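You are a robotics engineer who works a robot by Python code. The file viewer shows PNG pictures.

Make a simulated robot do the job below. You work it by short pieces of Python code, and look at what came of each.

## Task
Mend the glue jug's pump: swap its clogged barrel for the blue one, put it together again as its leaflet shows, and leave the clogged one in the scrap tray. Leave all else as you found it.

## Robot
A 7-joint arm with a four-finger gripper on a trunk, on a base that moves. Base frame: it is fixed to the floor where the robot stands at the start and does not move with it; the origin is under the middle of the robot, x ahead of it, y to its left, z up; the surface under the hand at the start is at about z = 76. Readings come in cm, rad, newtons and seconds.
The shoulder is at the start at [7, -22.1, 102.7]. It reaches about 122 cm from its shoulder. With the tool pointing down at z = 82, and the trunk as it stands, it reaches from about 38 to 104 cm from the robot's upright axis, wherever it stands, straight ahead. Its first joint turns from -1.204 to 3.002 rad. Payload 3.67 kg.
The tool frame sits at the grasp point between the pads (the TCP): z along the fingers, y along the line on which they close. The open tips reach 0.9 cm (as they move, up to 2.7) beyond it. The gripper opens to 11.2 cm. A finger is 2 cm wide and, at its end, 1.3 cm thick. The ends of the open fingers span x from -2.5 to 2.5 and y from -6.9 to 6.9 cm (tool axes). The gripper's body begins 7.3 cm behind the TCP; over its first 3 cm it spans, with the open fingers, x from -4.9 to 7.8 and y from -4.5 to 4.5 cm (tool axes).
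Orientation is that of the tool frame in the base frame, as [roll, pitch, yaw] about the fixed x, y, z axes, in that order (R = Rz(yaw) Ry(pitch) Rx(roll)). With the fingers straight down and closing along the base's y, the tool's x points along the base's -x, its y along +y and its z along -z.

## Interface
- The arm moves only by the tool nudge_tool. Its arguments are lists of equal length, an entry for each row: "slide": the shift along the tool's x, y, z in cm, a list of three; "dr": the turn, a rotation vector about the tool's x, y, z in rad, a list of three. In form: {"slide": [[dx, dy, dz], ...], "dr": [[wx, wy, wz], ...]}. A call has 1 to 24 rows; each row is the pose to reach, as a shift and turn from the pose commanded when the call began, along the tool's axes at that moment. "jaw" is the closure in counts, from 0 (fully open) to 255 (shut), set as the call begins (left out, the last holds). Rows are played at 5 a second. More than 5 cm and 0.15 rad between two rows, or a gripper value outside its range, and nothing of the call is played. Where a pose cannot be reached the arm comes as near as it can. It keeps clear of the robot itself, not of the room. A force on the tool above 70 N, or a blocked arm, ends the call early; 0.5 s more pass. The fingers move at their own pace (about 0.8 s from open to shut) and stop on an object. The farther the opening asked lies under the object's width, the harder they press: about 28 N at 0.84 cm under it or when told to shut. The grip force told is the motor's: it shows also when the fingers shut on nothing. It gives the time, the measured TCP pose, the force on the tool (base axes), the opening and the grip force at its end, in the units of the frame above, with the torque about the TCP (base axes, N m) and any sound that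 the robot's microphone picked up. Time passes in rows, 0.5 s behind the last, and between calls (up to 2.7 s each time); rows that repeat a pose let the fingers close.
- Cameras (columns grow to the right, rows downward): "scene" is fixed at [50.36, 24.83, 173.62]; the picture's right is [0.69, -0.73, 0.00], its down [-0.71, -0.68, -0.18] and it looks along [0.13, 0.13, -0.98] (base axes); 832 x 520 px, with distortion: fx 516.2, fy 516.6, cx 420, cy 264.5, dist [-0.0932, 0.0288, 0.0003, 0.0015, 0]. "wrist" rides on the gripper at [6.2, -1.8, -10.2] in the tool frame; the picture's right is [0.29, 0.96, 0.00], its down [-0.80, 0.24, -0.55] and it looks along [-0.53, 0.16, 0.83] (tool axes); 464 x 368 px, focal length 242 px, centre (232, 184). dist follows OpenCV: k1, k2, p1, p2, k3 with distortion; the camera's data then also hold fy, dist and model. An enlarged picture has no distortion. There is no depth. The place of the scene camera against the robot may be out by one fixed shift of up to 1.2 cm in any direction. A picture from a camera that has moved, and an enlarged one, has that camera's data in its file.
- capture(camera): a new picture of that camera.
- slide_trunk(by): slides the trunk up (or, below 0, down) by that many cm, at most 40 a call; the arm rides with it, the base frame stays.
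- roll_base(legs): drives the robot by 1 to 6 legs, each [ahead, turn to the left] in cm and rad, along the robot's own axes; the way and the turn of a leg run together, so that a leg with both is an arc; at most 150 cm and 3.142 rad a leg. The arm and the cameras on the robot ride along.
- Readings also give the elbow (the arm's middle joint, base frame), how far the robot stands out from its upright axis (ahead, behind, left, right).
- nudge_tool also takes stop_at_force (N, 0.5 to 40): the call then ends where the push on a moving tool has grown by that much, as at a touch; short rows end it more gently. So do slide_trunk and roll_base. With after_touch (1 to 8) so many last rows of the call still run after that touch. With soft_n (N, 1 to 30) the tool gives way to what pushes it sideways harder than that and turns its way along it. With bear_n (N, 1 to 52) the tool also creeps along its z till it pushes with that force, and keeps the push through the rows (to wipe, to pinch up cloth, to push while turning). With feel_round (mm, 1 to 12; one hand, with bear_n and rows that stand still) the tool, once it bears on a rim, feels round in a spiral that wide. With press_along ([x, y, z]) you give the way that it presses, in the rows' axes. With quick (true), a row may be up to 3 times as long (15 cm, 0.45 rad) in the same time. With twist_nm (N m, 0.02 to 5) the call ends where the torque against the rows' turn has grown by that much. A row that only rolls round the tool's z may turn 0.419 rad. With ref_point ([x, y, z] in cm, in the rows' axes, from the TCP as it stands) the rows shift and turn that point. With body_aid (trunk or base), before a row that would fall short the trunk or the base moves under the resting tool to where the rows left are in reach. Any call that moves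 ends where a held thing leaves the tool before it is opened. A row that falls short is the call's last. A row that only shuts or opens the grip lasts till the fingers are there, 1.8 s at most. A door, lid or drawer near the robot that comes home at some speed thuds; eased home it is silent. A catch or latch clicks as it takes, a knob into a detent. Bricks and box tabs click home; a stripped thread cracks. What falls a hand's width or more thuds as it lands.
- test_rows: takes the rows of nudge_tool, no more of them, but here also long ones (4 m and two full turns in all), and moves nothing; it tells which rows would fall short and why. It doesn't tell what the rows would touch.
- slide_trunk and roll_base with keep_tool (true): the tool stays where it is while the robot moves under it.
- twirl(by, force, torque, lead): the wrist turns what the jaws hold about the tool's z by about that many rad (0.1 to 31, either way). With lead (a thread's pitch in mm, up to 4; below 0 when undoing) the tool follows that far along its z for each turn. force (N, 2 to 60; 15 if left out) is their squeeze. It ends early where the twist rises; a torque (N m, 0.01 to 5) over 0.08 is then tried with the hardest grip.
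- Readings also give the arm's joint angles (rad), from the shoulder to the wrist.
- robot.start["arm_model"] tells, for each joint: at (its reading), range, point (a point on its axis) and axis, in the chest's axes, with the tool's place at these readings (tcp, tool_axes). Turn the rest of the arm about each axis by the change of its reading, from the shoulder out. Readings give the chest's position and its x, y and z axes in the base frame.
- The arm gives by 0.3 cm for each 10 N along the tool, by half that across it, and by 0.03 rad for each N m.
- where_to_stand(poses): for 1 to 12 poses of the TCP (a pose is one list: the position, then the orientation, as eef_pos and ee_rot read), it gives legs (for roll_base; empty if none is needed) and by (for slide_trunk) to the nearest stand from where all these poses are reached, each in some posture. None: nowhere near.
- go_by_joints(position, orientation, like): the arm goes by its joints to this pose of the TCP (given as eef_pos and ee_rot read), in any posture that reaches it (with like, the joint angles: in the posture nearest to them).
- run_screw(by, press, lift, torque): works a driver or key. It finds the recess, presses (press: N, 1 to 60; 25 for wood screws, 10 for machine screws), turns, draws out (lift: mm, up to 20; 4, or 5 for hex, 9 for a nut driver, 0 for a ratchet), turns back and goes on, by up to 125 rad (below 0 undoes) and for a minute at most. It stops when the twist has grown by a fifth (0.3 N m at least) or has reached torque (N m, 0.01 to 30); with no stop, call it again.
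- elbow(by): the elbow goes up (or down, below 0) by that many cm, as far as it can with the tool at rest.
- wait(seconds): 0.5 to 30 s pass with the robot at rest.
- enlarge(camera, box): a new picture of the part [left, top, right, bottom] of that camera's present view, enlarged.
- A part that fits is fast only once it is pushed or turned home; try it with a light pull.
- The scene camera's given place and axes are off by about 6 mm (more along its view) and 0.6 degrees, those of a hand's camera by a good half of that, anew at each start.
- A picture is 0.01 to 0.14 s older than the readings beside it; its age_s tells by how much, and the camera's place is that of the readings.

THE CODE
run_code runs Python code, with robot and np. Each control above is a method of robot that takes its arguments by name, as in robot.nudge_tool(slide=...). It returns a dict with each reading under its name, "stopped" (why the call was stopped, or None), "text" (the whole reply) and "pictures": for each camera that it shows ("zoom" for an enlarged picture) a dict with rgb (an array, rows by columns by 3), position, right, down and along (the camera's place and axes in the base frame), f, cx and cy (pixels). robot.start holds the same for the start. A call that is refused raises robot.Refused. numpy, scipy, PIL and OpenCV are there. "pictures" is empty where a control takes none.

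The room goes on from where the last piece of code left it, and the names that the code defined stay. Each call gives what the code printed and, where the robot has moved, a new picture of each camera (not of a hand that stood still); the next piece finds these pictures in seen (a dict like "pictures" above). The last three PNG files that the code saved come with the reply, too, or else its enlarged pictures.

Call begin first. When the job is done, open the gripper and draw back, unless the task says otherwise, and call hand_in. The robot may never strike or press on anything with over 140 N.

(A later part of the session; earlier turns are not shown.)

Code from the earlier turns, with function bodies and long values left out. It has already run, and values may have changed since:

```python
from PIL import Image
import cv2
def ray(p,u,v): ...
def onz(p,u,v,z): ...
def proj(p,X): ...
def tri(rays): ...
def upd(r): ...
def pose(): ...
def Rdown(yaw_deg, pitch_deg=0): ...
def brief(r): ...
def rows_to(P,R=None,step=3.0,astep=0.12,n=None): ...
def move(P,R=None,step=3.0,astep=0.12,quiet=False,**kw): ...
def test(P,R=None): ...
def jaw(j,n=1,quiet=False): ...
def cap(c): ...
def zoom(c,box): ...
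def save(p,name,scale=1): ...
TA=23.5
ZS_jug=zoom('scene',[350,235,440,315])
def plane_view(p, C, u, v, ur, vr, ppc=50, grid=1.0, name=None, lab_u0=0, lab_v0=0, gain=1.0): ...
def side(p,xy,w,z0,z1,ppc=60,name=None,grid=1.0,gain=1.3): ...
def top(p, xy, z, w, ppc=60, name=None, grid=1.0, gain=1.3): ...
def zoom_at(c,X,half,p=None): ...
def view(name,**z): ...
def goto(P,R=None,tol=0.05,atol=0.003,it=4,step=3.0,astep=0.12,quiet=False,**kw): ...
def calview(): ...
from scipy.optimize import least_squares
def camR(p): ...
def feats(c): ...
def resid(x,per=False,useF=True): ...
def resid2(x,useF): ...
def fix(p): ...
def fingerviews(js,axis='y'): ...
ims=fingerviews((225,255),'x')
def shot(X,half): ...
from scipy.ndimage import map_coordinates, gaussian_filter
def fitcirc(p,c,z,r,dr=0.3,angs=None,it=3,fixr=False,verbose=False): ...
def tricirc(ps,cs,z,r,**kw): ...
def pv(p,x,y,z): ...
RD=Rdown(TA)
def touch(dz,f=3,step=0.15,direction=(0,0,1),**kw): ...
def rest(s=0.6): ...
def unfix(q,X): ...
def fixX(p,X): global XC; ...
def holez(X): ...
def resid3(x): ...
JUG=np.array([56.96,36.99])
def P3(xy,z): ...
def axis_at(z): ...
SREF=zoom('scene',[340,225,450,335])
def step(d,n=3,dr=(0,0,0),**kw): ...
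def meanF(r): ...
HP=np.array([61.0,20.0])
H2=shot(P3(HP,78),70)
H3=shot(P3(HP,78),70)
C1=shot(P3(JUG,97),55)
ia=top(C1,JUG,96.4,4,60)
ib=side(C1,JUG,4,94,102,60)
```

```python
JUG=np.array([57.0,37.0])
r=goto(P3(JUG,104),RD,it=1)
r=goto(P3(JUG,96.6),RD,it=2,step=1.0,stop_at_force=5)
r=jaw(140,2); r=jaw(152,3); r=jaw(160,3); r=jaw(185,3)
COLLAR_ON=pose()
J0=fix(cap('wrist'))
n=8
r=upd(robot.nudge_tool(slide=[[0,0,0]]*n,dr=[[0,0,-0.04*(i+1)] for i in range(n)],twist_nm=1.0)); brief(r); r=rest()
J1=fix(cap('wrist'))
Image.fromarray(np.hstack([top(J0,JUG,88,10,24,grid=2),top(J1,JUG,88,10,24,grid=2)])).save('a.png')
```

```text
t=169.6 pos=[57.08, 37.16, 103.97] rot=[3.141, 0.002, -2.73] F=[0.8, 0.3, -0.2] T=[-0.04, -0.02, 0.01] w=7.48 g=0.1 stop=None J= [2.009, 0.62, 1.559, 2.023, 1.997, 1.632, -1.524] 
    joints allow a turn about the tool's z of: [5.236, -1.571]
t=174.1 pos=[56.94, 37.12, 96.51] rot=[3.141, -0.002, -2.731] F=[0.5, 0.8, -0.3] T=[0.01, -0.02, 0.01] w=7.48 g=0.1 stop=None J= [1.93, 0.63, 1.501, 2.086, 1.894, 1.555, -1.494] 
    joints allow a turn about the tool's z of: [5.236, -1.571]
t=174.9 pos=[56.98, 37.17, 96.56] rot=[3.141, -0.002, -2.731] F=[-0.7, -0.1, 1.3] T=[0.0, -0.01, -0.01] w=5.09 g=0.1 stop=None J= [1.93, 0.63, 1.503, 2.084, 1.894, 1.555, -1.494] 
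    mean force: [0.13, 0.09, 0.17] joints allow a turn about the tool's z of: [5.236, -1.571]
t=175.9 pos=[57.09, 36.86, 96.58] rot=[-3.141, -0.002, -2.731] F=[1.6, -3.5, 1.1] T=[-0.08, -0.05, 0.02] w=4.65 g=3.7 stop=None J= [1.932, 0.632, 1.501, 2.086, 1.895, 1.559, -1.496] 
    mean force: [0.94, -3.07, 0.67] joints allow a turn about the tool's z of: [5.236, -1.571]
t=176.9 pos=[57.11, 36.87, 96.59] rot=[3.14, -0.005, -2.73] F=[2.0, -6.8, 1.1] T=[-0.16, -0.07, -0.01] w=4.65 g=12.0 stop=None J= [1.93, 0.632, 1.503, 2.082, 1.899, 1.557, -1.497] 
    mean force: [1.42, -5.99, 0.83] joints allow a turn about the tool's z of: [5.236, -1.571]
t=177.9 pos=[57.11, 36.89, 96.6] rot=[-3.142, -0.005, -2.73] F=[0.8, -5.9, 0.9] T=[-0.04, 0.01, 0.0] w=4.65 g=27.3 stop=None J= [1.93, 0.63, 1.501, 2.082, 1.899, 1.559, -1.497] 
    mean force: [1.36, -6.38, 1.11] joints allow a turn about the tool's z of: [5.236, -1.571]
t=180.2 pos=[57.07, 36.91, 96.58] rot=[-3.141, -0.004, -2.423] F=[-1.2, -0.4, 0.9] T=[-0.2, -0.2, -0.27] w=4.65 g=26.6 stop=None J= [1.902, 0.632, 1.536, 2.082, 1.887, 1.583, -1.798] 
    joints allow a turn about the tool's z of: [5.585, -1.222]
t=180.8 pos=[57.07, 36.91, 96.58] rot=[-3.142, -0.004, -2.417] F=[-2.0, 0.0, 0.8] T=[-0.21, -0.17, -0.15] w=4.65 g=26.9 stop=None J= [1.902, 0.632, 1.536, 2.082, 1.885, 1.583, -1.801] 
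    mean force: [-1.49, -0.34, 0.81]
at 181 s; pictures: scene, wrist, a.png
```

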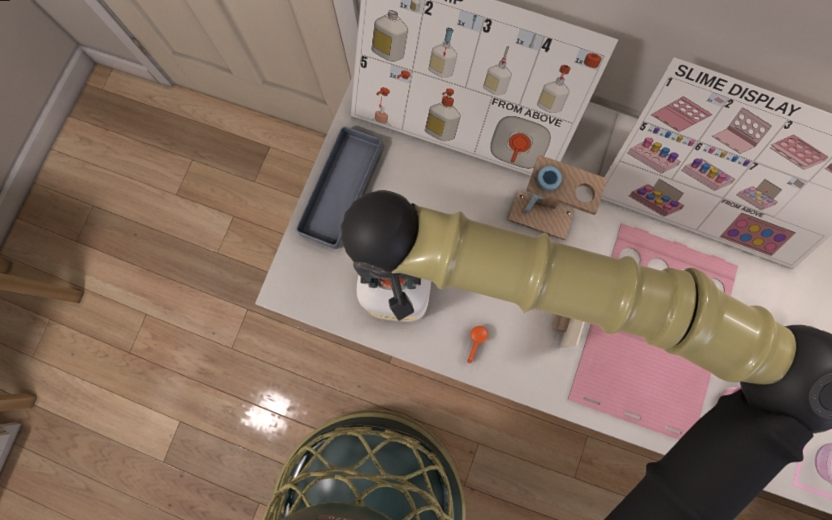

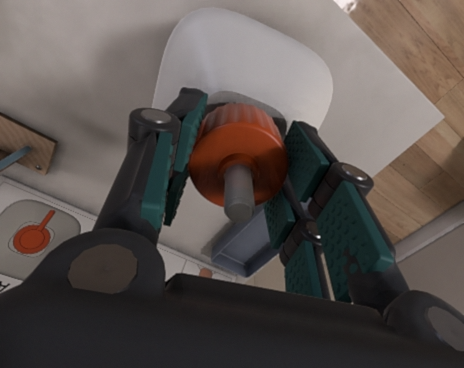

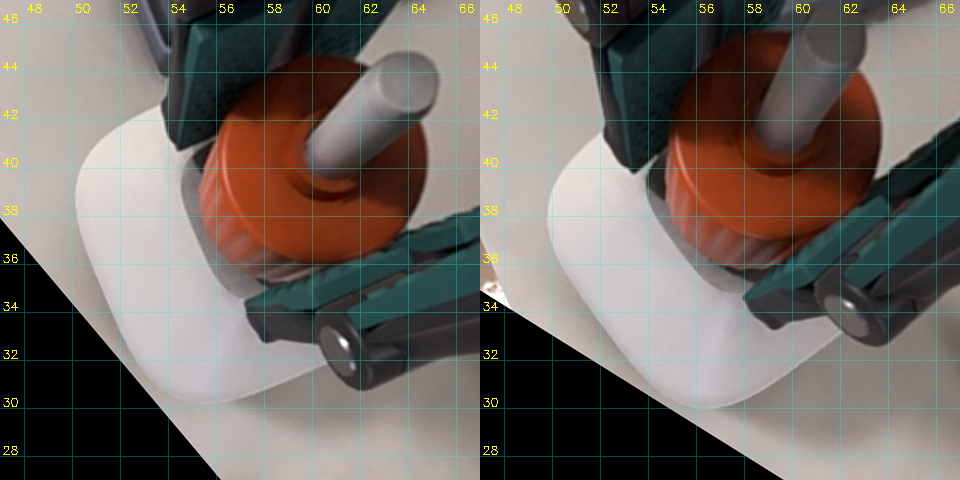

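```python
n=8
r=upd(robot.nudge_tool(slide=[[0,0,0]]*n,dr=[[0,0,0.04*(i+1)] for i in range(n)],twist_nm=1.0)); brief(r); r=rest()
J2=fix(cap('wrist'))
Image.fromarray(np.hstack([J0['rgb'],J1['rgb'],J2['rgb']])).save('a.png')
Sn=zoom('scene',[340,225,450,335])
Image.fromarray(np.hstack([SREF['rgb'],Sn['rgb']])).save('b.png')
```

```text
t=183.4 pos=[56.87, 37.01, 96.57] rot=[3.135, -0.002, -2.715] F=[-1.5, 1.1, -0.9] T=[0.17, 0.13, 0.35] w=4.6 g=26.4 stop=None J= [1.932, 0.634, 1.503, 2.087, 1.897, 1.55, -1.51] 
    joints allow a turn about the tool's z of: [5.236, -1.571]
t=184.0 pos=[56.87, 37.01, 96.57] rot=[3.136, -0.002, -2.722] F=[-0.1, 0.0, 0.8] T=[0.2, 0.13, 0.14] w=4.6 g=26.5 stop=None J= [1.932, 0.634, 1.501, 2.087, 1.897, 1.55, -1.503] 
    mean force: [-0.97, 0.69, 0.77]
at 184 s; pictures: scene, wrist, a.png, b.png
```

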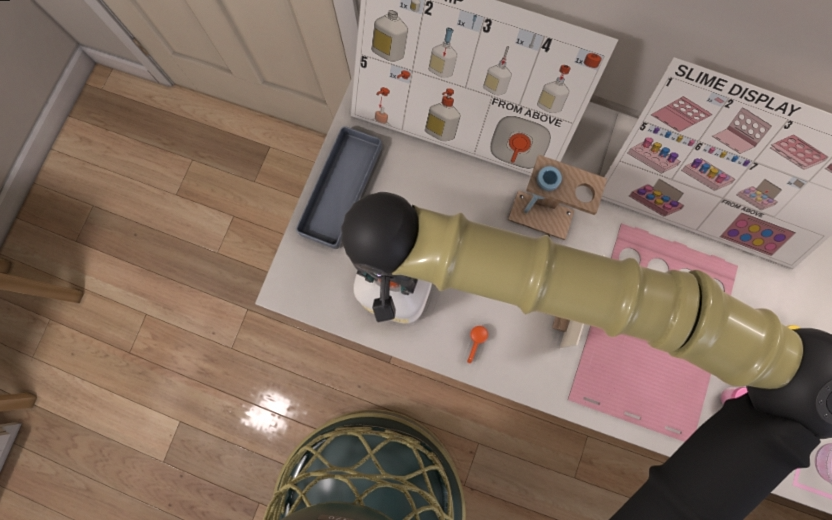

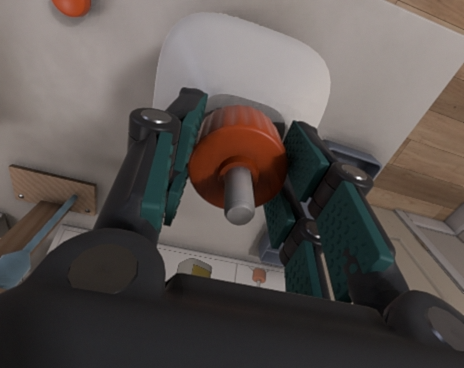

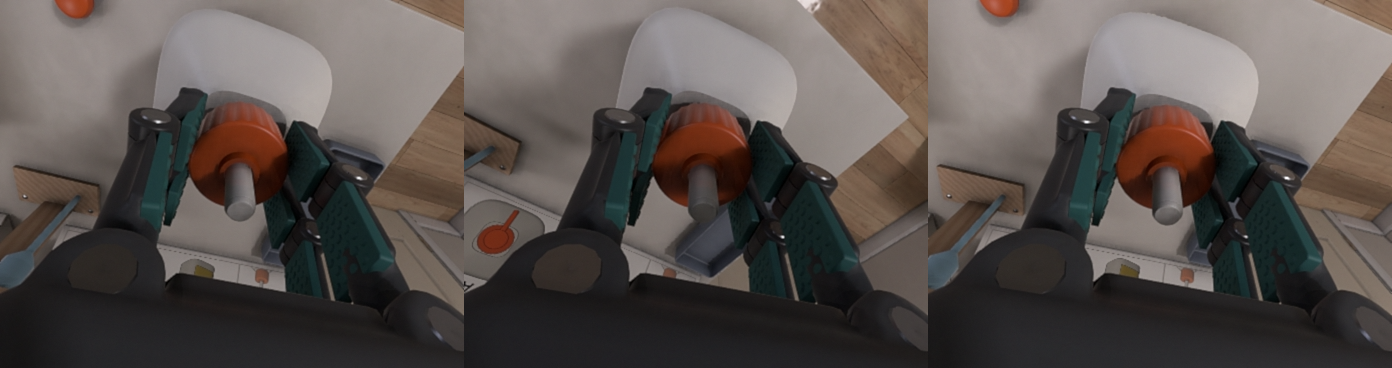

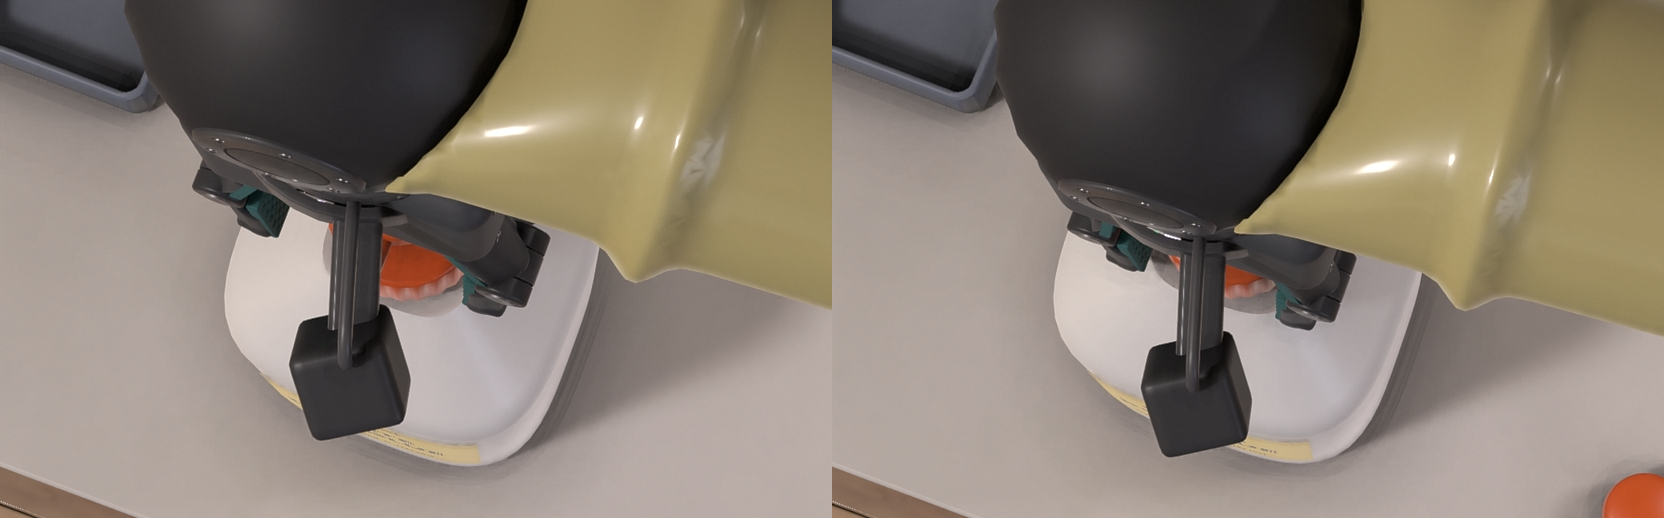

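```python
r=jaw(125,2)
C2=shot(P3(JUG,96),75)
c,_,_=fitcirc(C2,JUG,96.3,2.4,angs=range(-70,110,4),verbose=True); print(axis_at(95))
r=goto(P3(c-[0.04,0],96.5),RD,it=1)
r=jaw(152,3); r=jaw(185,3)
J0=fix(cap('wrist'))
r=upd(robot.nudge_tool(slide=[[0,0,0]]*8,dr=[[0,0,0]]*8,bear_n=18)); brief(r)
J1=fix(cap('wrist'))
Image.fromarray(np.hstack([J0['rgb'],J1['rgb']])).save('a.png')
```

```text
t=184.8 pos=[56.92, 36.98, 96.55] rot=[3.137, -0.001, -2.731] F=[0.8, -0.4, -0.6] T=[0.0, 0.01, 0.01] w=5.67 g=0.0 stop=None J= [1.934, 0.634, 1.501, 2.087, 1.897, 1.548, -1.494] 
    mean force: [-0.46, -0.12, 0.01] joints allow a turn about the tool's z of: [5.236, -1.571]
circle [57.008 37.289] r 2.438 inl 0.8
[56.906 36.996 95.   ]
t=186.4 pos=[56.85, 37.25, 96.5] rot=[-3.14, 0.001, -2.733] F=[-0.3, 0.0, -0.5] T=[0.0, 0.03, -0.01] w=5.67 g=0.1 stop=None J= [1.936, 0.623, 1.497, 2.08, 1.895, 1.553, -1.492] 
    joints allow a turn about the tool's z of: [5.236, -1.571]
t=187.4 pos=[56.96, 37.16, 96.47] rot=[-3.138, 0.001, -2.733] F=[1.6, -3.3, 0.7] T=[-0.07, -0.02, 0.02] w=4.59 g=2.1 stop=None J= [1.936, 0.625, 1.496, 2.084, 1.897, 1.555, -1.492] 
    mean force: [1.19, -2.56, 0.22] joints allow a turn about the tool's z of: [5.236, -1.571]
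t=188.4 pos=[56.98, 37.16, 96.48] rot=[-3.139, -0.006, -2.731] F=[-0.5, -4.3, 0.7] T=[0.0, -0.01, 0.0] w=4.59 g=25.6 stop=None J= [1.934, 0.627, 1.497, 2.082, 1.901, 1.553, -1.496] 
    mean force: [-0.12, -4.09, 0.46] joints allow a turn about the tool's z of: [5.236, -1.571]
t=190.2 pos=[56.98, 37.15, 96.48] rot=[-3.139, -0.004, -2.731] F=[0.4, -5.7, 19.4] T=[-0.15, 0.07, 0.0] w=4.59 g=26.0 stop=None J= [1.934, 0.627, 1.496, 2.08, 1.899, 1.552, -1.496] 
    mean force: [0.39, -4.51, 16.53] joints allow a turn about the tool's z of: [5.236, -1.571]
at 190 s; pictures: scene, wrist, a.png
```

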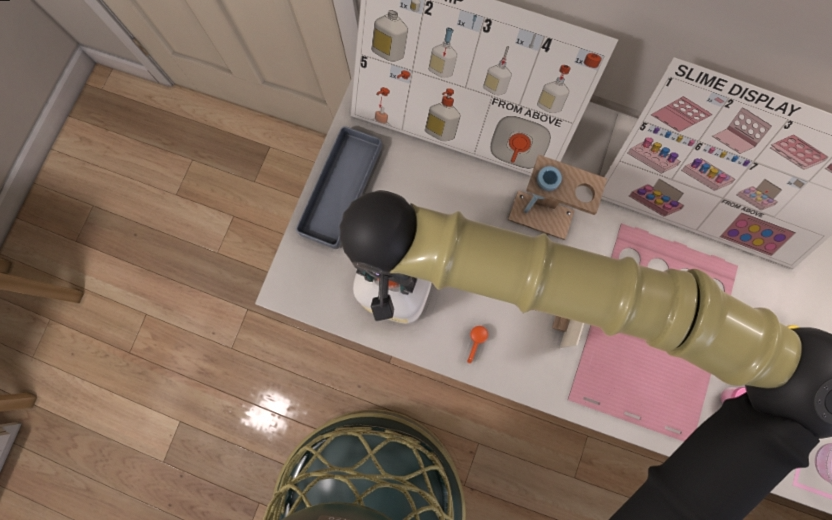

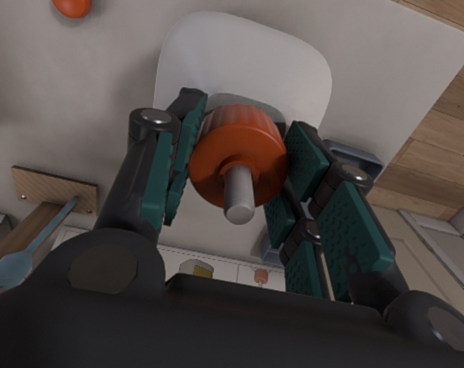

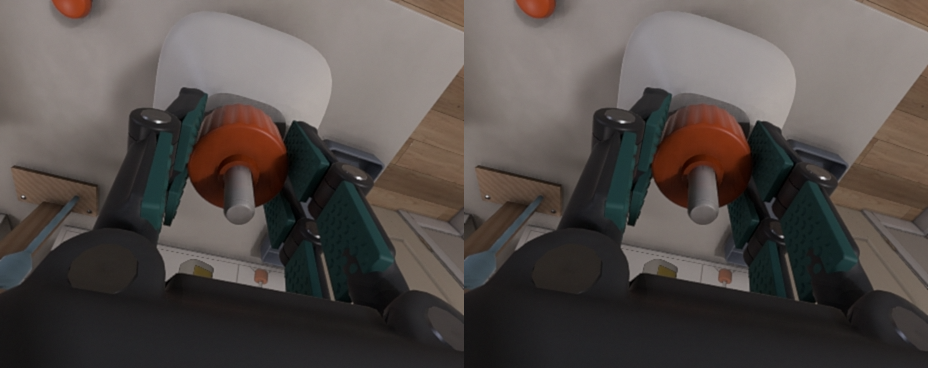

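```python
for k in range(3):
    n=3
    r=upd(robot.nudge_tool(slide=[[0,0,0]]*n,dr=[[0,0,-0.033*(i+1)] for i in range(n)],bear_n=20)); brief(r)
r=rest()
J1=fix(cap('wrist'))
Image.fromarray(np.hstack([top(J0,JUG,88,10,24,grid=2),top(J1,JUG,88,10,24,grid=2)])).save('a.png')
```

```text
t=191.2 pos=[56.98, 37.14, 96.34] rot=[3.141, -0.004, -2.641] F=[-0.2, -4.8, 16.3] T=[-0.1, 0.0, -0.38] w=4.59 g=26.6 stop=None J= [1.927, 0.628, 1.501, 2.082, 1.894, 1.555, -1.585] 
    joints allow a turn about the tool's z of: [5.411, -1.396]
t=192.2 pos=[56.9, 37.22, 96.22] rot=[-3.141, 0.004, -2.543] F=[1.8, -2.6, 15.8] T=[-0.06, -0.06, -0.34] w=4.63 g=27.9 stop=None J= [1.92, 0.628, 1.506, 2.087, 1.881, 1.555, -1.679] 
    joints allow a turn about the tool's z of: [5.411, -1.396]
t=193.1 pos=[56.99, 37.2, 95.88] rot=[-3.141, 0.001, -2.445] F=[2.5, -0.7, 16.7] T=[-0.08, -0.14, -0.16] w=4.7 g=27.7 stop=None J= [1.911, 0.628, 1.511, 2.086, 1.88, 1.559, -1.773] 
    joints allow a turn about the tool's z of: [5.585, -1.222]
t=193.8 pos=[56.99, 37.2, 95.87] rot=[3.138, -0.001, -2.441] F=[2.4, -1.5, 16.4] T=[-0.06, -0.08, -0.27] w=4.7 g=27.8 stop=None J= [1.909, 0.63, 1.513, 2.086, 1.88, 1.557, -1.778] 
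    mean force: [2.23, -1.87, 16.92]
at 194 s; pictures: scene, wrist, a.png
```

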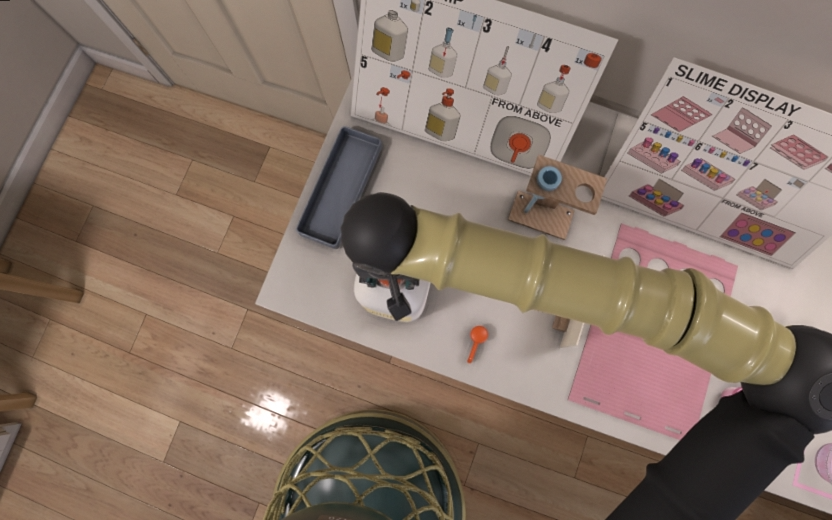

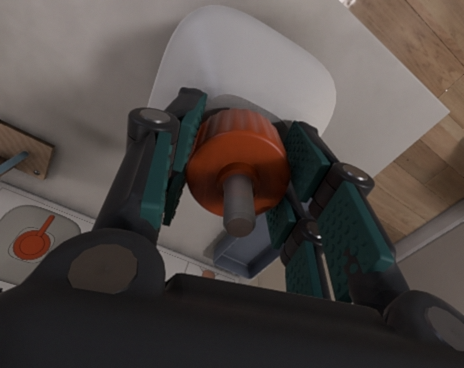

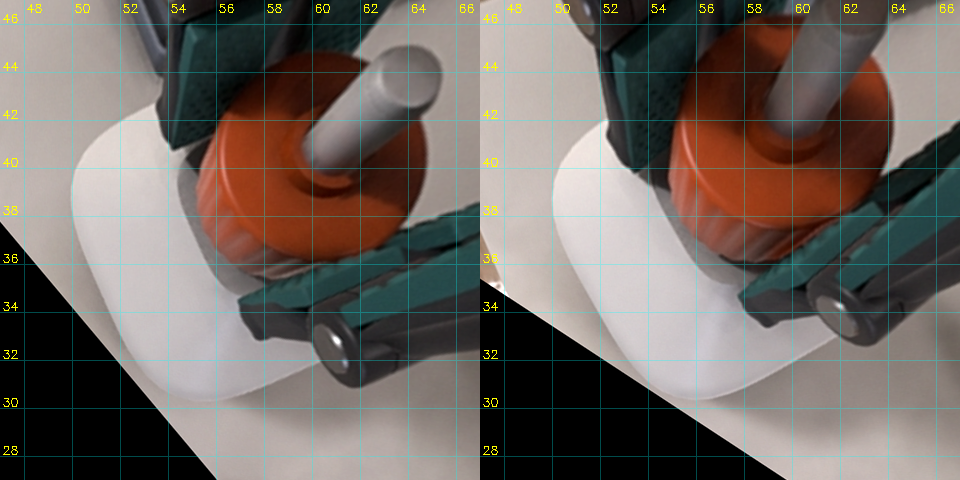

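```python
r=step([0,0,-0.4]); brief(r)
r=jaw(120,2)
C3=shot(P3(JUG,95),90)
r=goto(P3(JUG,106),RD,it=0,step=1.0)
r=goto([50,30,112],RD,it=0)
r=goto([64,16,112],RD,it=0)
Sn=zoom('scene',[350,235,440,315]); Sn2=zoom('scene',[340,225,450,335])
Image.fromarray(np.hstack([ZS_jug['rgb'],Sn['rgb']])).save('b.png')
Image.fromarray(np.hstack([top(C2,JUG,94,5,50),top(C3,JUG,94,5,50)])).save('a.png')
```

```text
t=194.5 pos=[57.0, 37.21, 95.87] rot=[3.139, -0.001, -2.439] F=[2.5, -3.9, 4.0] T=[0.01, -0.12, -0.25] w=4.7 g=27.8 stop=None J= [1.911, 0.628, 1.513, 2.086, 1.881, 1.557, -1.78] 
    mean force: [3.14, -4.42, 6.3] joints allow a turn about the tool's z of: [5.585, -1.222]
t=196.2 pos=[57.03, 37.2, 95.86] rot=[3.137, -0.001, -2.439] F=[0.1, 0.7, 1.3] T=[0.0, -0.01, 0.01] w=5.95 g=0.1 stop=None J= [1.911, 0.632, 1.511, 2.087, 1.881, 1.557, -1.78] 
    mean force: [0.0, -0.12, 0.11] joints allow a turn about the tool's z of: [5.585, -1.222]
t=199.3 pos=[56.89, 37.15, 105.82] rot=[-3.136, 0.004, -2.722] F=[0.2, 0.0, 0.7] T=[0.01, -0.01, -0.02] w=5.95 g=0.0 stop=None J= [2.039, 0.614, 1.555, 2.009, 2.021, 1.641, -1.536] 
    joints allow a turn about the tool's z of: [5.236, -1.571]
t=200.6 pos=[49.75, 29.74, 111.86] rot=[3.138, -0.004, -2.732] F=[0.1, -0.7, -1.2] T=[-0.02, 0.06, 0.01] w=5.95 g=0.0 stop=None J= [2.161, 0.677, 1.635, 2.147, 2.199, 1.669, -1.419] 
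    joints allow a turn about the tool's z of: [5.061, -1.745]
t=202.5 pos=[64.06, 16.09, 112.32] rot=[3.142, -0.002, -2.733] F=[-0.6, -0.5, -0.3] T=[-0.05, -0.01, 0.0] w=5.95 g=0.1 stop=None J= [2.176, 1.038, 1.574, 2.14, 2.128, 1.834, -1.758] 
    joints allow a turn about the tool's z of: [5.061, -1.222]
at 203 s; pictures: scene, wrist, b.png, a.png
```

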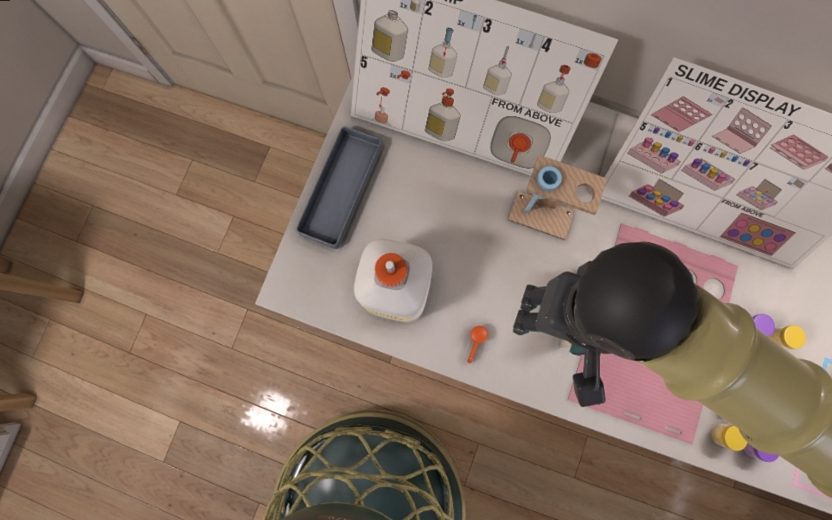

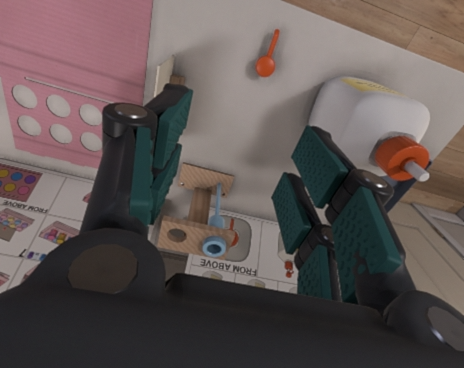

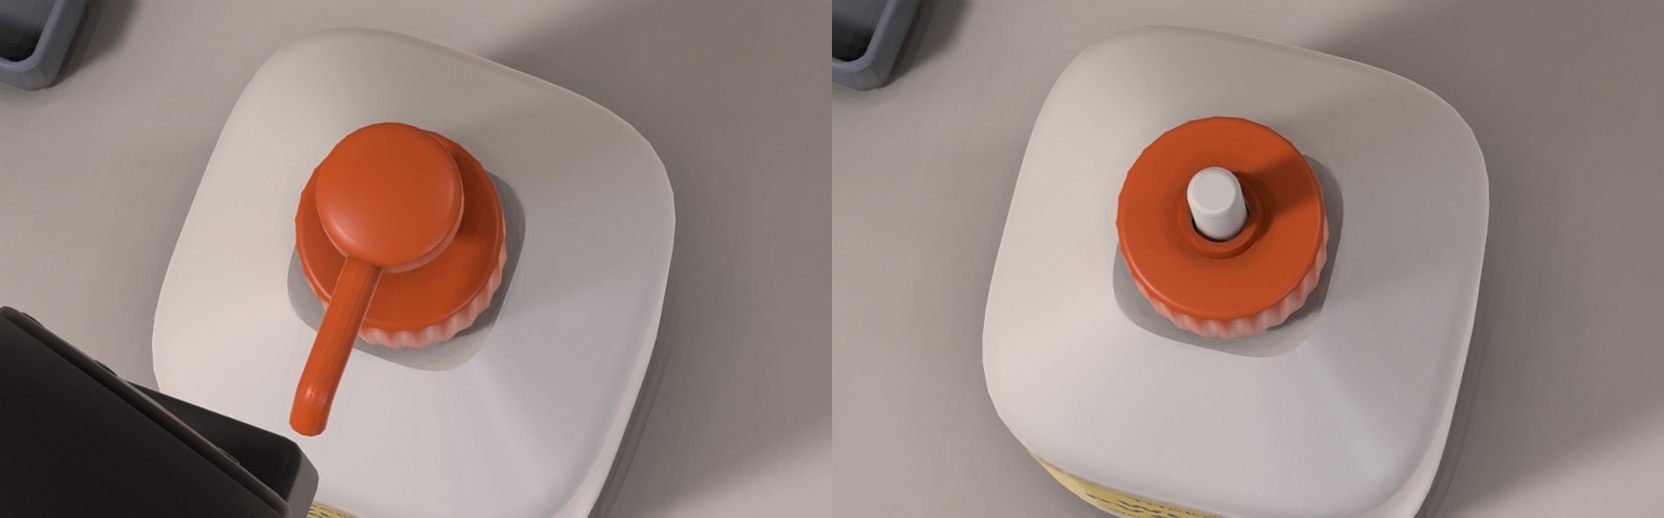

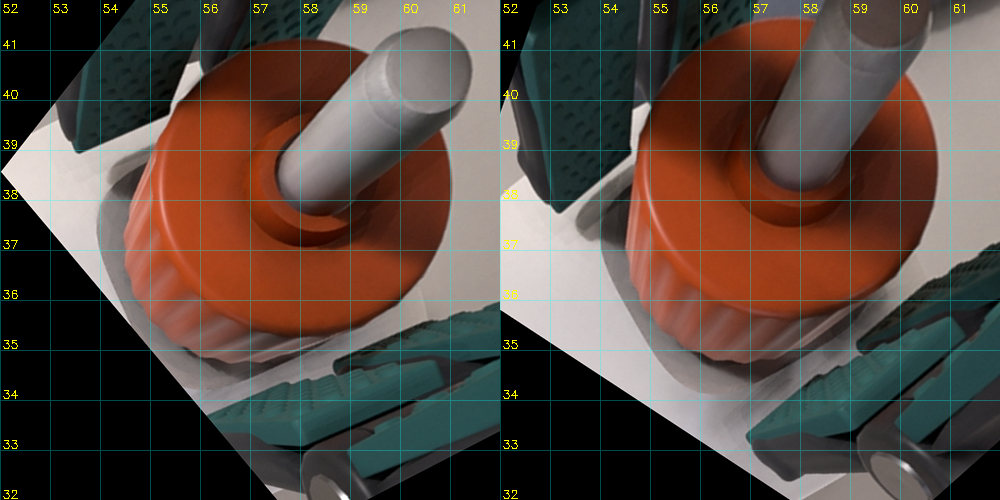

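```python
import matplotlib; matplotlib.use('Agg'); import matplotlib.pyplot as plt
def sfix(z): z=dict(z); z['cx']-=.5; z['cy']-=.5; return z
def unwrap(p,c,r,z0,z1,a0,a1,ppd=6,ppc=60):
    th=np.radians(np.arange(a0,a1,1/ppd)); zs=np.arange(z1,z0,-1/ppc)
    X=np.stack([c[0]+r*np.cos(th)[None,:]+0*zs[:,None],c[1]+r*np.sin(th)[None,:]+0*zs[:,None],zs[:,None]+0*th[None,:]],-1)
    uv=proj(p,X.reshape(-1,3)).reshape(len(zs),len(th),2).astype(np.float32)
    return cv2.remap(np.array(p['rgb'],np.uint8),uv[...,0],uv[...,1],cv2.INTER_CUBIC)
ims=[]
for z in (ZS_jug,Sn):
    z=sfix(z); c0=onz(z,400,232,96.4)[:2] if len(ims)==0 else onz(z,390,217,96.4)[:2]
    c,r_,_=fitcirc(z,c0,96.4,2.4,angs=list(range(-60,20,3))+list(range(110,180,3)),verbose=True)
    ims.append(unwrap(z,c,2.42,92.5,97,180,330,6,40))
Image.fromarray(np.vstack(ims)).save('a.png')
```

```text
Traceback (most recent call last):
  File "code38", line 2, in <module>
    import matplotlib; matplotlib.use('Agg'); import matplotlib.pyplot as plt
    ^^^^^^^^^^^^^^^^^
ModuleNotFoundError: No module named 'matplotlib'
at 203 s; pictures: none, as the robot has not moved
```

```python
def sfix(z): z=dict(z); z['cx']-=.5; z['cy']-=.5; return z
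def unwrap(p,c,r,z0,z1,a0,a1,ppd=6,ppc=60):
    th=np.radians(np.arange(a0,a1,1/ppd)); zs=np.arange(z1,z0,-1/ppc)
    X=np.stack([c[0]+r*np.cos(th)[None,:]+0*zs[:,None],c[1]+r*np.sin(th)[None,:]+0*zs[:,None],zs[:,None]+0*th[None,:]],-1)
    uv=proj(p,X.reshape(-1,3)).reshape(len(zs),len(th),2).astype(np.float32)
    return cv2.remap(np.array(p['rgb'],np.uint8),uv[...,0],uv[...,1],cv2.INTER_CUBIC)
ims=[]
for z in (ZS_jug,Sn):
    z=sfix(z); c0=onz(z,400,232,96.4)[:2] if len(ims)==0 else onz(z,390,217,96.4)[:2]
    c,r_,_=fitcirc(z,c0,96.4,2.4,angs=list(range(-60,20,3))+list(range(110,180,3)),verbose=True)
    ims.append(unwrap(z,c,2.42,92.5,97,180,330,6,40))
Image.fromarray(np.vstack(ims)).save('a.png')
```

```text
circle [57.328 37.231] r 2.436 inl 0.9
circle [57.333 37.588] r 2.436 inl 0.88
at 203 s; pictures: a.png
```

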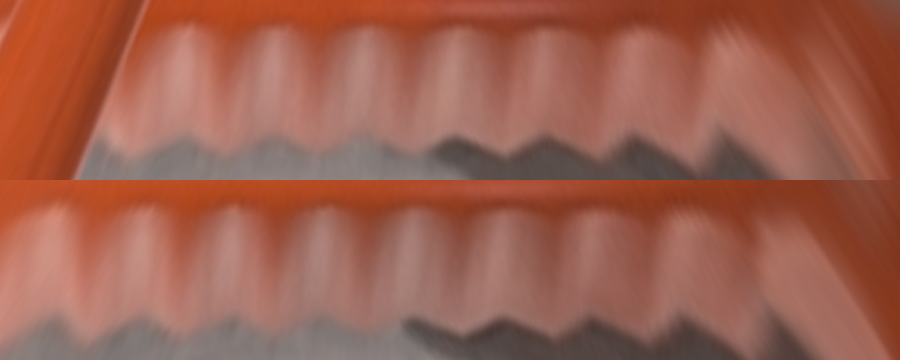

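```python
def tz(r): return r['wrist_torque']
def nullF(n=4,tol=0.8,k=0.012):
    for i in range(n):
        r=step([0,0,0],4); F=meanF(r)
        if np.hypot(*F[:2])<tol: break
        d=pose()[1].inv().apply(np.r_[F[:2]*k,0]); r=step(d,3)
    print('nullF',meanF(r),r['eef_pos'],tz(r),r['width']); return r
JUG=np.array([57.0,37.3])
r=move(P3(JUG,110),Rdown(TA+7),jaw=100)
r=goto(P3(JUG,104),Rdown(TA+7),it=0)
r=goto(P3(JUG,96.7),Rdown(TA+7),it=1,step=1.0,stop_at_force=5)
r=jaw(155,3); nullF(); r=jaw(255,3); nullF()
for i in range(8):
    r=step([0,0,-0.1],4); F=meanF(r); print(r['eef_pos'],F,tz(r),r['width'],r['grasp_force'])
```

```text
t=204.6 pos=[57.54, 37.32, 109.73] rot=[-3.138, 0.004, -2.614] F=[0.9, 0.5, 0.1] T=[0.03, 0.01, -0.02] w=6.76 g=0.2 stop=None J= [2.11, 0.602, 1.539, 1.951, 2.082, 1.662, -1.689] 
    joints allow a turn about the tool's z of: [5.411, -1.396]
t=205.5 pos=[56.84, 37.61, 103.97] rot=[3.135, 0.002, -2.606] F=[0.4, -0.4, 1.0] T=[-0.02, 0.04, -0.01] w=6.76 g=0.0 stop=None J= [2.049, 0.611, 1.513, 2.018, 2.018, 1.593, -1.66] 
    joints allow a turn about the tool's z of: [5.411, -1.396]
t=209.4 pos=[56.96, 37.3, 96.62] rot=[3.142, -0.005, -2.612] F=[0.5, 0.6, 0.3] T=[0.02, -0.04, -0.03] w=6.76 g=0.1 stop=None J= [1.984, 0.623, 1.445, 2.08, 1.925, 1.515, -1.627] 
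    joints allow a turn about the tool's z of: [5.411, -1.396]
t=210.4 pos=[56.97, 37.3, 96.66] rot=[-3.134, -0.002, -2.615] F=[0.3, 1.2, 0.8] T=[-0.03, -0.02, 0.0] w=4.6 g=6.1 stop=None J= [1.986, 0.618, 1.442, 2.079, 1.923, 1.52, -1.625] 
    mean force: [-0.05, 0.48, 1.01] joints allow a turn about the tool's z of: [5.411, -1.396]
nullF [0.08 0.75 1.35] [56.97, 37.3, 96.66] [0.0, 0.01, -0.01] 4.6
t=212.3 pos=[56.97, 37.3, 96.66] rot=[-3.134, -0.002, -2.615] F=[-1.9, 0.7, 0.7] T=[-0.01, 0.01, -0.01] w=4.6 g=26.6 stop=None J= [1.986, 0.62, 1.442, 2.079, 1.923, 1.52, -1.625] 
    mean force: [-1.08, 0.79, 0.75] joints allow a turn about the tool's z of: [5.411, -1.396]
nullF [-2.18  1.09  0.21] [56.97, 37.3, 96.67] [-0.09, -0.01, 0.0] 4.6
[56.98, 37.3, 96.67] [-3.88  3.07 -0.05] [-0.06, 0.01, 0.01] 4.6 26.1
[57.06, 37.17, 96.68] [-3.72  2.35 -4.38] [0.02, 0.02, -0.01] 4.6 26.4
[57.05, 37.19, 96.67] [-3.05  2.01 -7.41] [-0.01, 0.02, -0.01] 4.6 25.7
[57.05, 37.19, 96.67] [-2.85  1.36 -9.02] [0.03, 0.0, 0.01] 4.6 26.1
[57.1, 37.19, 96.68] [ -2.34   0.74 -12.41] [-0.06, 0.06, -0.03] 4.6 25.4
[57.11, 37.2, 96.67] [ -1.41   0.19 -14.83] [-0.02, 0.04, -0.04] 4.6 26.0
[57.17, 37.18, 96.63] [  0.3   -0.15 -17.64] [0.06, 0.05, 0.0] 4.6 26.2
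[57.12, 37.22, 96.68] [ -0.28   0.01 -19.6 ] [-0.02, 0.0, 0.0] 4.6 25.7
at 226 s; pictures: scene, wrist
```

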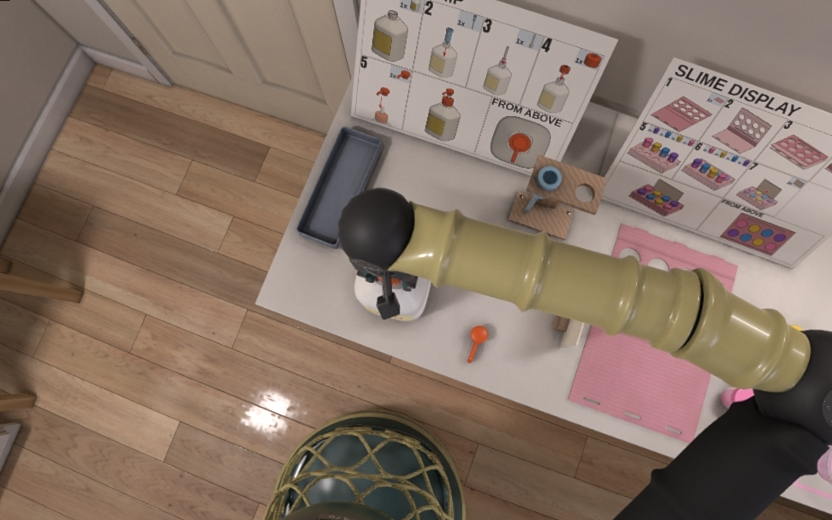

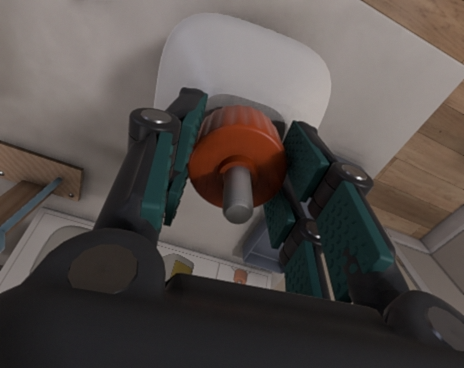

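```python
n=6
r=upd(robot.nudge_tool(slide=[[0,0,0.02*(i+1)] for i in range(n)],dr=[[0,0,0.04*(i+1)] for i in range(n)])); brief(r)
for i in range(6):
    r=step([0,0,0.1],3); F=meanF(r); print(r['eef_pos'],F,tz(r),r['width'],r['grasp_force'])
    if F[2]>-2: break
def outline(p,c,z,angs,r0=5,r1=8):
    img=gaussian_filter(np.array(p['rgb'],float),(1.2,1.2,0)); th=np.radians(angs); rs=np.arange(r0,r1,0.01)
    X=np.stack([c[0]+np.outer(np.cos(th),rs),c[1]+np.outer(np.sin(th),rs),np.full((len(th),len(rs)),z)],-1)
    uv=proj(p,X.reshape(-1,3))
    v=np.stack([map_coordinates(img[...,i],[uv[:,1],uv[:,0]],order=1,mode='nearest') for i in range(3)],-1).reshape(len(th),len(rs),3)
    g=np.linalg.norm(np.gradient(v,axis=1),axis=2); b=g.argmax(1); return X[np.arange(len(th)),b,:2]
def jugfit(p,c,z=87,angs=np.arange(-50,150,2)):
    P=outline(p,c,z,angs,5.2,7.6)
    def f(x):
        q=(P-x[:2])@np.array([[np.cos(x[2]),-np.sin(x[2])],[np.sin(x[2]),np.cos(x[2])]])
        return ((abs(q[:,0])**x[4]+abs(q[:,1])**x[4])**(1/x[4]))-x[3]
    s=least_squares(f,np.r_[c,np.radians(25),6,4],loss='cauchy',f_scale=0.03)
    print('jug',s.x[:2],'heading',np.degrees(s.x[2]).round(2),s.x[3:],(abs(s.fun)<0.05).mean()); return s.x
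jugfit(sfix(ZS_jug),[57.33,37.23]); jugfit(sfix(Sn),[57.33,37.59])
```

```text
t=227.5 pos=[57.03, 37.19, 96.62] rot=[-3.137, -0.004, -2.856] F=[0.2, 0.4, -18.2] T=[-0.03, 0.08, -0.03] w=4.6 g=26.2 stop=None J= [2.004, 0.62, 1.424, 2.08, 1.932, 1.503, -1.389] 
    joints allow a turn about the tool's z of: [5.061, -1.571]
[57.04, 37.17, 96.63] [  0.02   0.86 -14.29] [-0.02, 0.12, -0.06] 4.6 26.0
[57.03, 37.19, 96.62] [  1.23   0.74 -11.88] [-0.07, 0.06, -0.02] 4.6 25.9
[57.02, 37.2, 96.62] [ 2.67 -0.52 -8.44] [-0.1, 0.04, -0.02] 4.6 25.9
[57.02, 37.2, 96.62] [ 2.43 -0.17 -8.64] [-0.04, 0.04, 0.0] 4.6 26.3
[57.03, 37.2, 96.62] [ 3.5  -0.55 -6.6 ] [-0.08, 0.08, -0.02] 4.6 26.2
[56.98, 37.18, 96.63] [ 3.87  1.65 -3.56] [-0.08, -0.01, 0.02] 4.6 25.9
jug [57.436 37.459] heading 23.65 [6.252 3.517] 0.93
jug [57.444 37.817] heading 30.52 [6.247 3.533] 0.97
at 232 s; pictures: scene, wrist
```

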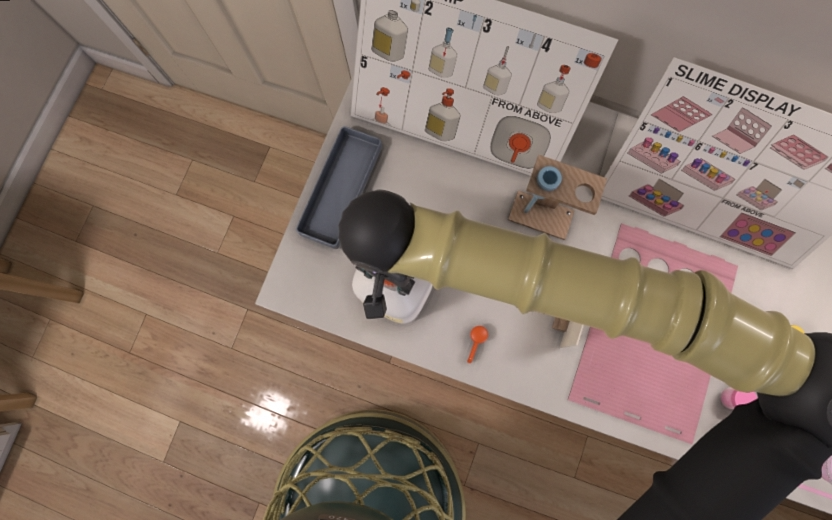

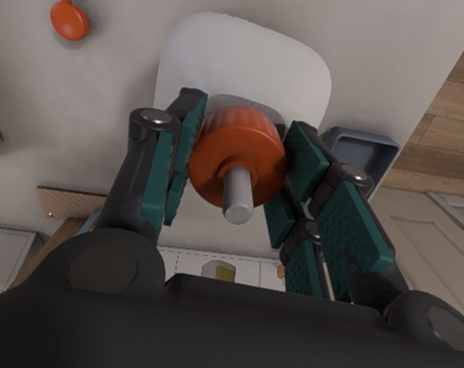

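```python
r=step([0,0,0.1],2); r=jaw(125,2); r=jaw(155,2); r=jaw(255,3)
def flute_phase(p,c,zr=(94.3,95.6)):
    # phase of the ribs (deg, mod 15) on the side facing the camera
    a=np.degrees(np.arctan2(*(p['position'][:2]-np.array(c[:2]))[::-1]))
    im=unwrap(p,c,2.42,zr[0],zr[1],a-30,a+30,6,40).astype(float).mean(axis=(0,2))
    th=np.arange(a-30,a+30,1/6)[:len(im)]; im=im[:len(th)]-np.polyval(np.polyfit(th-a,im[:len(th)],2),th-a)
    return (np.degrees(np.angle((im*np.exp(1j*np.radians(th*24))).sum()))/24)%15
def state(tag=''):
    p,R=pose(); z=fix(zoom('wrist',[140,0,350,166])); c=axis_at(95)[:2]
    yaw=np.degrees(np.arctan2(*(-R.apply([1,0,0]))[1::-1]))
    a=yaw+180
    P=outline(z,c,86.5,np.arange(a-40,a+38,2),5.3,8.3)
    def f(x):
        q=(P-c)@np.array([[np.cos(x[0]),-np.sin(x[0])],[np.sin(x[0]),np.cos(x[0])]])
        return ((abs(q[:,0])**3.52+abs(q[:,1])**3.52)**(1/3.52))-x[1]
    s=least_squares(f,[np.radians(22),6.3],loss='cauchy',f_scale=0.05)
    print(tag,'yaw %.1f'%yaw,'jug %.1f'%np.degrees(s.x[0]),'ribs %.1f'%flute_phase(z,c),'z',p[2]); return z
z=state()
r=upd(robot.nudge_tool(slide=[[0,0,0]]*6,dr=[[0,0,0]]*6,bear_n=10)); brief(r); z=state()
for k in range(4):
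    r=upd(robot.nudge_tool(slide=[[0,0,0]]*2,dr=[[0,0,-0.015*(i+1)] for i in range(2)])); print(r['contact_force'],r['wrist_torque'],r['width']); z=state()
```

```text
t=232.9 pos=[56.97, 37.11, 96.51] rot=[-3.139, 0.0, -2.858] F=[0.0, -0.5, 0.1] T=[-0.04, -0.01, -0.05] w=5.68 g=0.0 stop=None J= [2.004, 0.621, 1.422, 2.082, 1.93, 1.501, -1.389] 
    mean force: [0.71, 0.81, -0.68] joints allow a turn about the tool's z of: [5.061, -1.571]
t=233.7 pos=[56.95, 37.17, 96.66] rot=[-3.139, 0.0, -2.858] F=[0.0, 0.0, 0.5] T=[-0.01, 0.01, -0.01] w=4.63 g=5.4 stop=None J= [2.004, 0.62, 1.422, 2.08, 1.93, 1.501, -1.388] 
    mean force: [-0.09, 0.05, 0.71] joints allow a turn about the tool's z of: [5.061, -1.571]
t=234.7 pos=[56.94, 37.16, 96.66] rot=[-3.139, 0.0, -2.858] F=[0.8, 3.8, 0.8] T=[0.0, 0.0, 0.02] w=4.63 g=26.4 stop=None J= [2.004, 0.62, 1.422, 2.082, 1.93, 1.501, -1.388] 
    mean force: [1.07, 2.56, 0.76] joints allow a turn about the tool's z of: [5.061, -1.571]
 yaw 16.2 jug 16.3 ribs 3.3 z 96.66
t=236.1 pos=[56.93, 37.16, 96.66] rot=[-3.139, 0.002, -2.858] F=[2.8, 2.8, 10.7] T=[-0.07, -0.03, 0.02] w=4.63 g=26.1 stop=None J= [2.004, 0.62, 1.421, 2.082, 1.929, 1.499, -1.388] 
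    mean force: [1.59, 3.05, 8.91] joints allow a turn about the tool's z of: [5.061, -1.571]
 yaw 16.2 jug 16.3 ribs 3.1 z 96.66
[0.7, 1.6, 10.0] [0.12, -0.16, -0.23] 4.63
 yaw 17.5 jug 17.2 ribs 11.3 z 96.65
[-2.1, 0.2, 9.1] [0.08, -0.09, -0.26] 4.63
 yaw 19.2 jug 18.6 ribs 12.5 z 96.65
[-1.6, 0.6, 10.9] [-0.05, 0.01, -0.17] 4.63
 yaw 20.8 jug 19.8 ribs 0.3 z 96.48
[2.6, -2.6, 8.9] [0.3, 0.11, -0.43] 4.63
 yaw 22.6 jug 21.5 ribs 2.4 z 96.47
at 239 s; pictures: scene, wrist, 427_zoom.png, 429_zoom.png, 431_zoom.png
```

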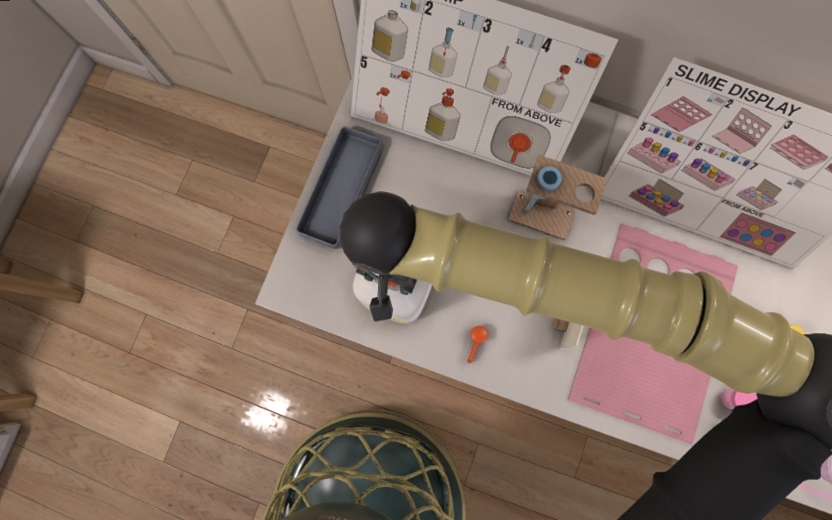

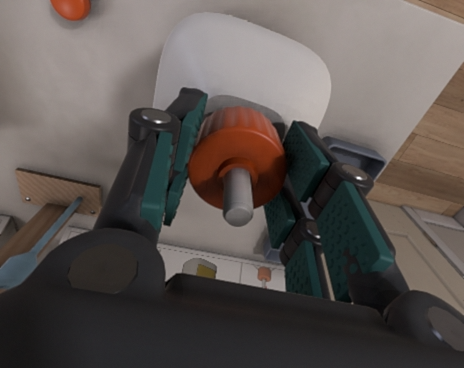

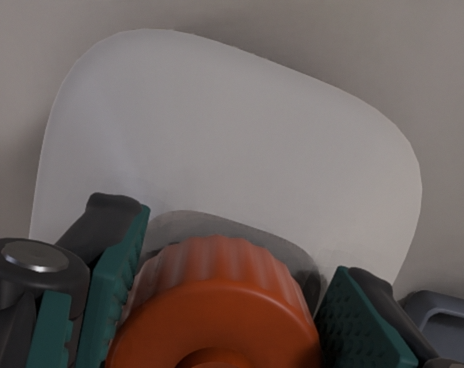

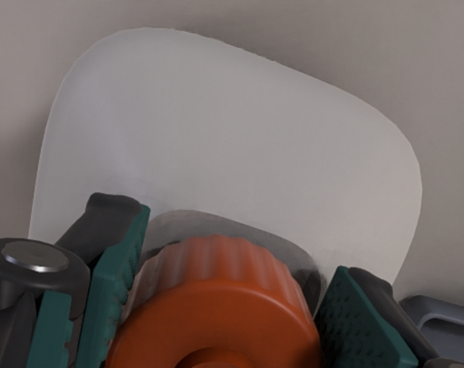

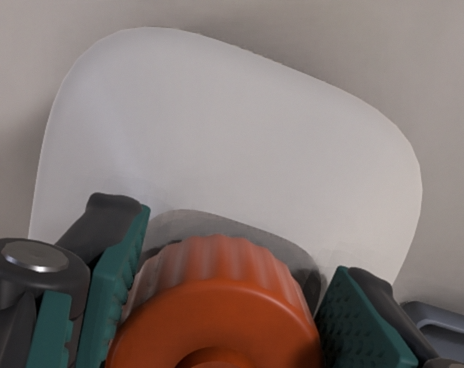

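```python
def flute_phase(p,c,zb=93.3,half=30,show=False):
    a=np.degrees(np.arctan2(*(p['position'][:2]-np.array(c[:2]))[::-1]))
    th=np.arange(a-half,a+half,0.25); rs=np.arange(1.9,3.0,0.005); t=np.radians(th)
    X=np.stack([c[0]+np.outer(np.cos(t),rs),c[1]+np.outer(np.sin(t),rs),np.full((len(t),len(rs)),zb)],-1)
    uv=proj(p,X.reshape(-1,3)); img=np.array(p['rgb'],float); red=gaussian_filter((img[...,0]-img[...,2])/(img.sum(2)+20),0.8)
    v=map_coordinates(red,[uv[:,1],uv[:,0]],order=1).reshape(len(t),len(rs))
    g=-np.gradient(v,axis=1); g=np.clip(g,0,None)**3; rr=(g*rs).sum(1)/g.sum(1)
    A=np.c_[np.cos(24*t),np.sin(24*t),np.ones(len(t)),np.cos(t),np.sin(t)]
    s=np.linalg.lstsq(A,rr,rcond=None)[0]
    if show: print('amp',np.hypot(s[0],s[1]),'res',np.std(rr-A@s),rr.mean())
    return (np.degrees(np.arctan2(s[1],s[0]))/24)%15
z=state(); print(flute_phase(z,axis_at(95),show=True))
r=step([0,0,-0.25],2); r=jaw(125,2)
r=goto(P3([56.98,37.18],97.0),Rdown(TA-15),it=1)
r=jaw(155,2); r=jaw(255,3); z=state()
r=upd(robot.nudge_tool(slide=[[0,0,0]]*6,dr=[[0,0,0]]*6,bear_n=16)); brief(r); z=state()
r=upd(robot.nudge_tool(slide=[[0,0,0]],dr=[[0,0,-0.2]],twist_nm=0.55)); brief(r); z=state()
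```

```text
yaw 22.6 jug 21.5 ribs 7.7 z 96.47
amp 0.021463993082902283 res 0.023300980065891392 2.1534818190409983
7.658471791049223
t=239.9 pos=[57.05, 37.16, 96.51] rot=[-3.14, -0.005, -2.734] F=[-0.2, -0.4, -0.5] T=[0.01, 0.0, 0.01] w=5.72 g=0.0 stop=None J= [1.991, 0.623, 1.431, 2.082, 1.927, 1.506, -1.511] 
    mean force: [-0.21, -0.33, 0.8] joints allow a turn about the tool's z of: [5.236, -1.571]
t=241.5 pos=[56.88, 37.17, 96.96] rot=[-3.14, 0.001, -2.987] F=[0.6, 0.0, 0.6] T=[-0.01, 0.0, 0.0] w=5.72 g=0.1 stop=None J= [2.026, 0.618, 1.405, 2.082, 1.941, 1.485, -1.26] 
    joints allow a turn about the tool's z of: [5.061, -1.745]
t=242.2 pos=[56.92, 37.14, 96.96] rot=[-3.141, 0.003, -2.992] F=[1.9, -2.4, 0.8] T=[-0.03, -0.05, -0.03] w=4.73 g=7.2 stop=None J= [2.026, 0.618, 1.405, 2.082, 1.941, 1.485, -1.262] 
    mean force: [0.02, -0.31, 0.29] joints allow a turn about the tool's z of: [5.061, -1.745]
t=243.2 pos=[56.92, 37.14, 96.96] rot=[-3.141, 0.003, -2.992] F=[2.1, -2.4, 1.1] T=[-0.01, 0.02, -0.02] w=4.68 g=26.9 stop=None J= [2.026, 0.618, 1.403, 2.082, 1.943, 1.485, -1.26] 
    mean force: [1.25, -2.21, 0.66] joints allow a turn about the tool's z of: [5.061, -1.745]
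 yaw 8.6 jug 21.5 ribs 6.8 z 96.96
t=244.6 pos=[56.91, 37.14, 96.95] rot=[-3.14, 0.006, -2.992] F=[3.1, -3.0, 17.7] T=[-0.12, -0.12, -0.06] w=4.68 g=26.8 stop=None J= [2.028, 0.616, 1.401, 2.082, 1.937, 1.485, -1.255] 
    mean force: [2.7, -2.32, 14.68] joints allow a turn about the tool's z of: [5.061, -1.745]
 yaw 8.6 jug -69.0 ribs 6.5 z 96.95
t=245.2 pos=[57.04, 37.19, 96.96] rot=[3.136, 0.011, -2.804] F=[3.0, -2.2, 15.8] T=[0.13, -0.11, -0.34] w=4.68 g=27.2 stop=None J= [2.012, 0.621, 1.419, 2.086, 1.925, 1.492, -1.438] 
    joints allow a turn about the tool's z of: [5.236, -1.571]
 yaw 19.3 jug 23.3 ribs 1.2 z 96.96
at 245 s; pictures: scene, wrist, 440_zoom.png, 442_zoom.png, 444_zoom.png
```

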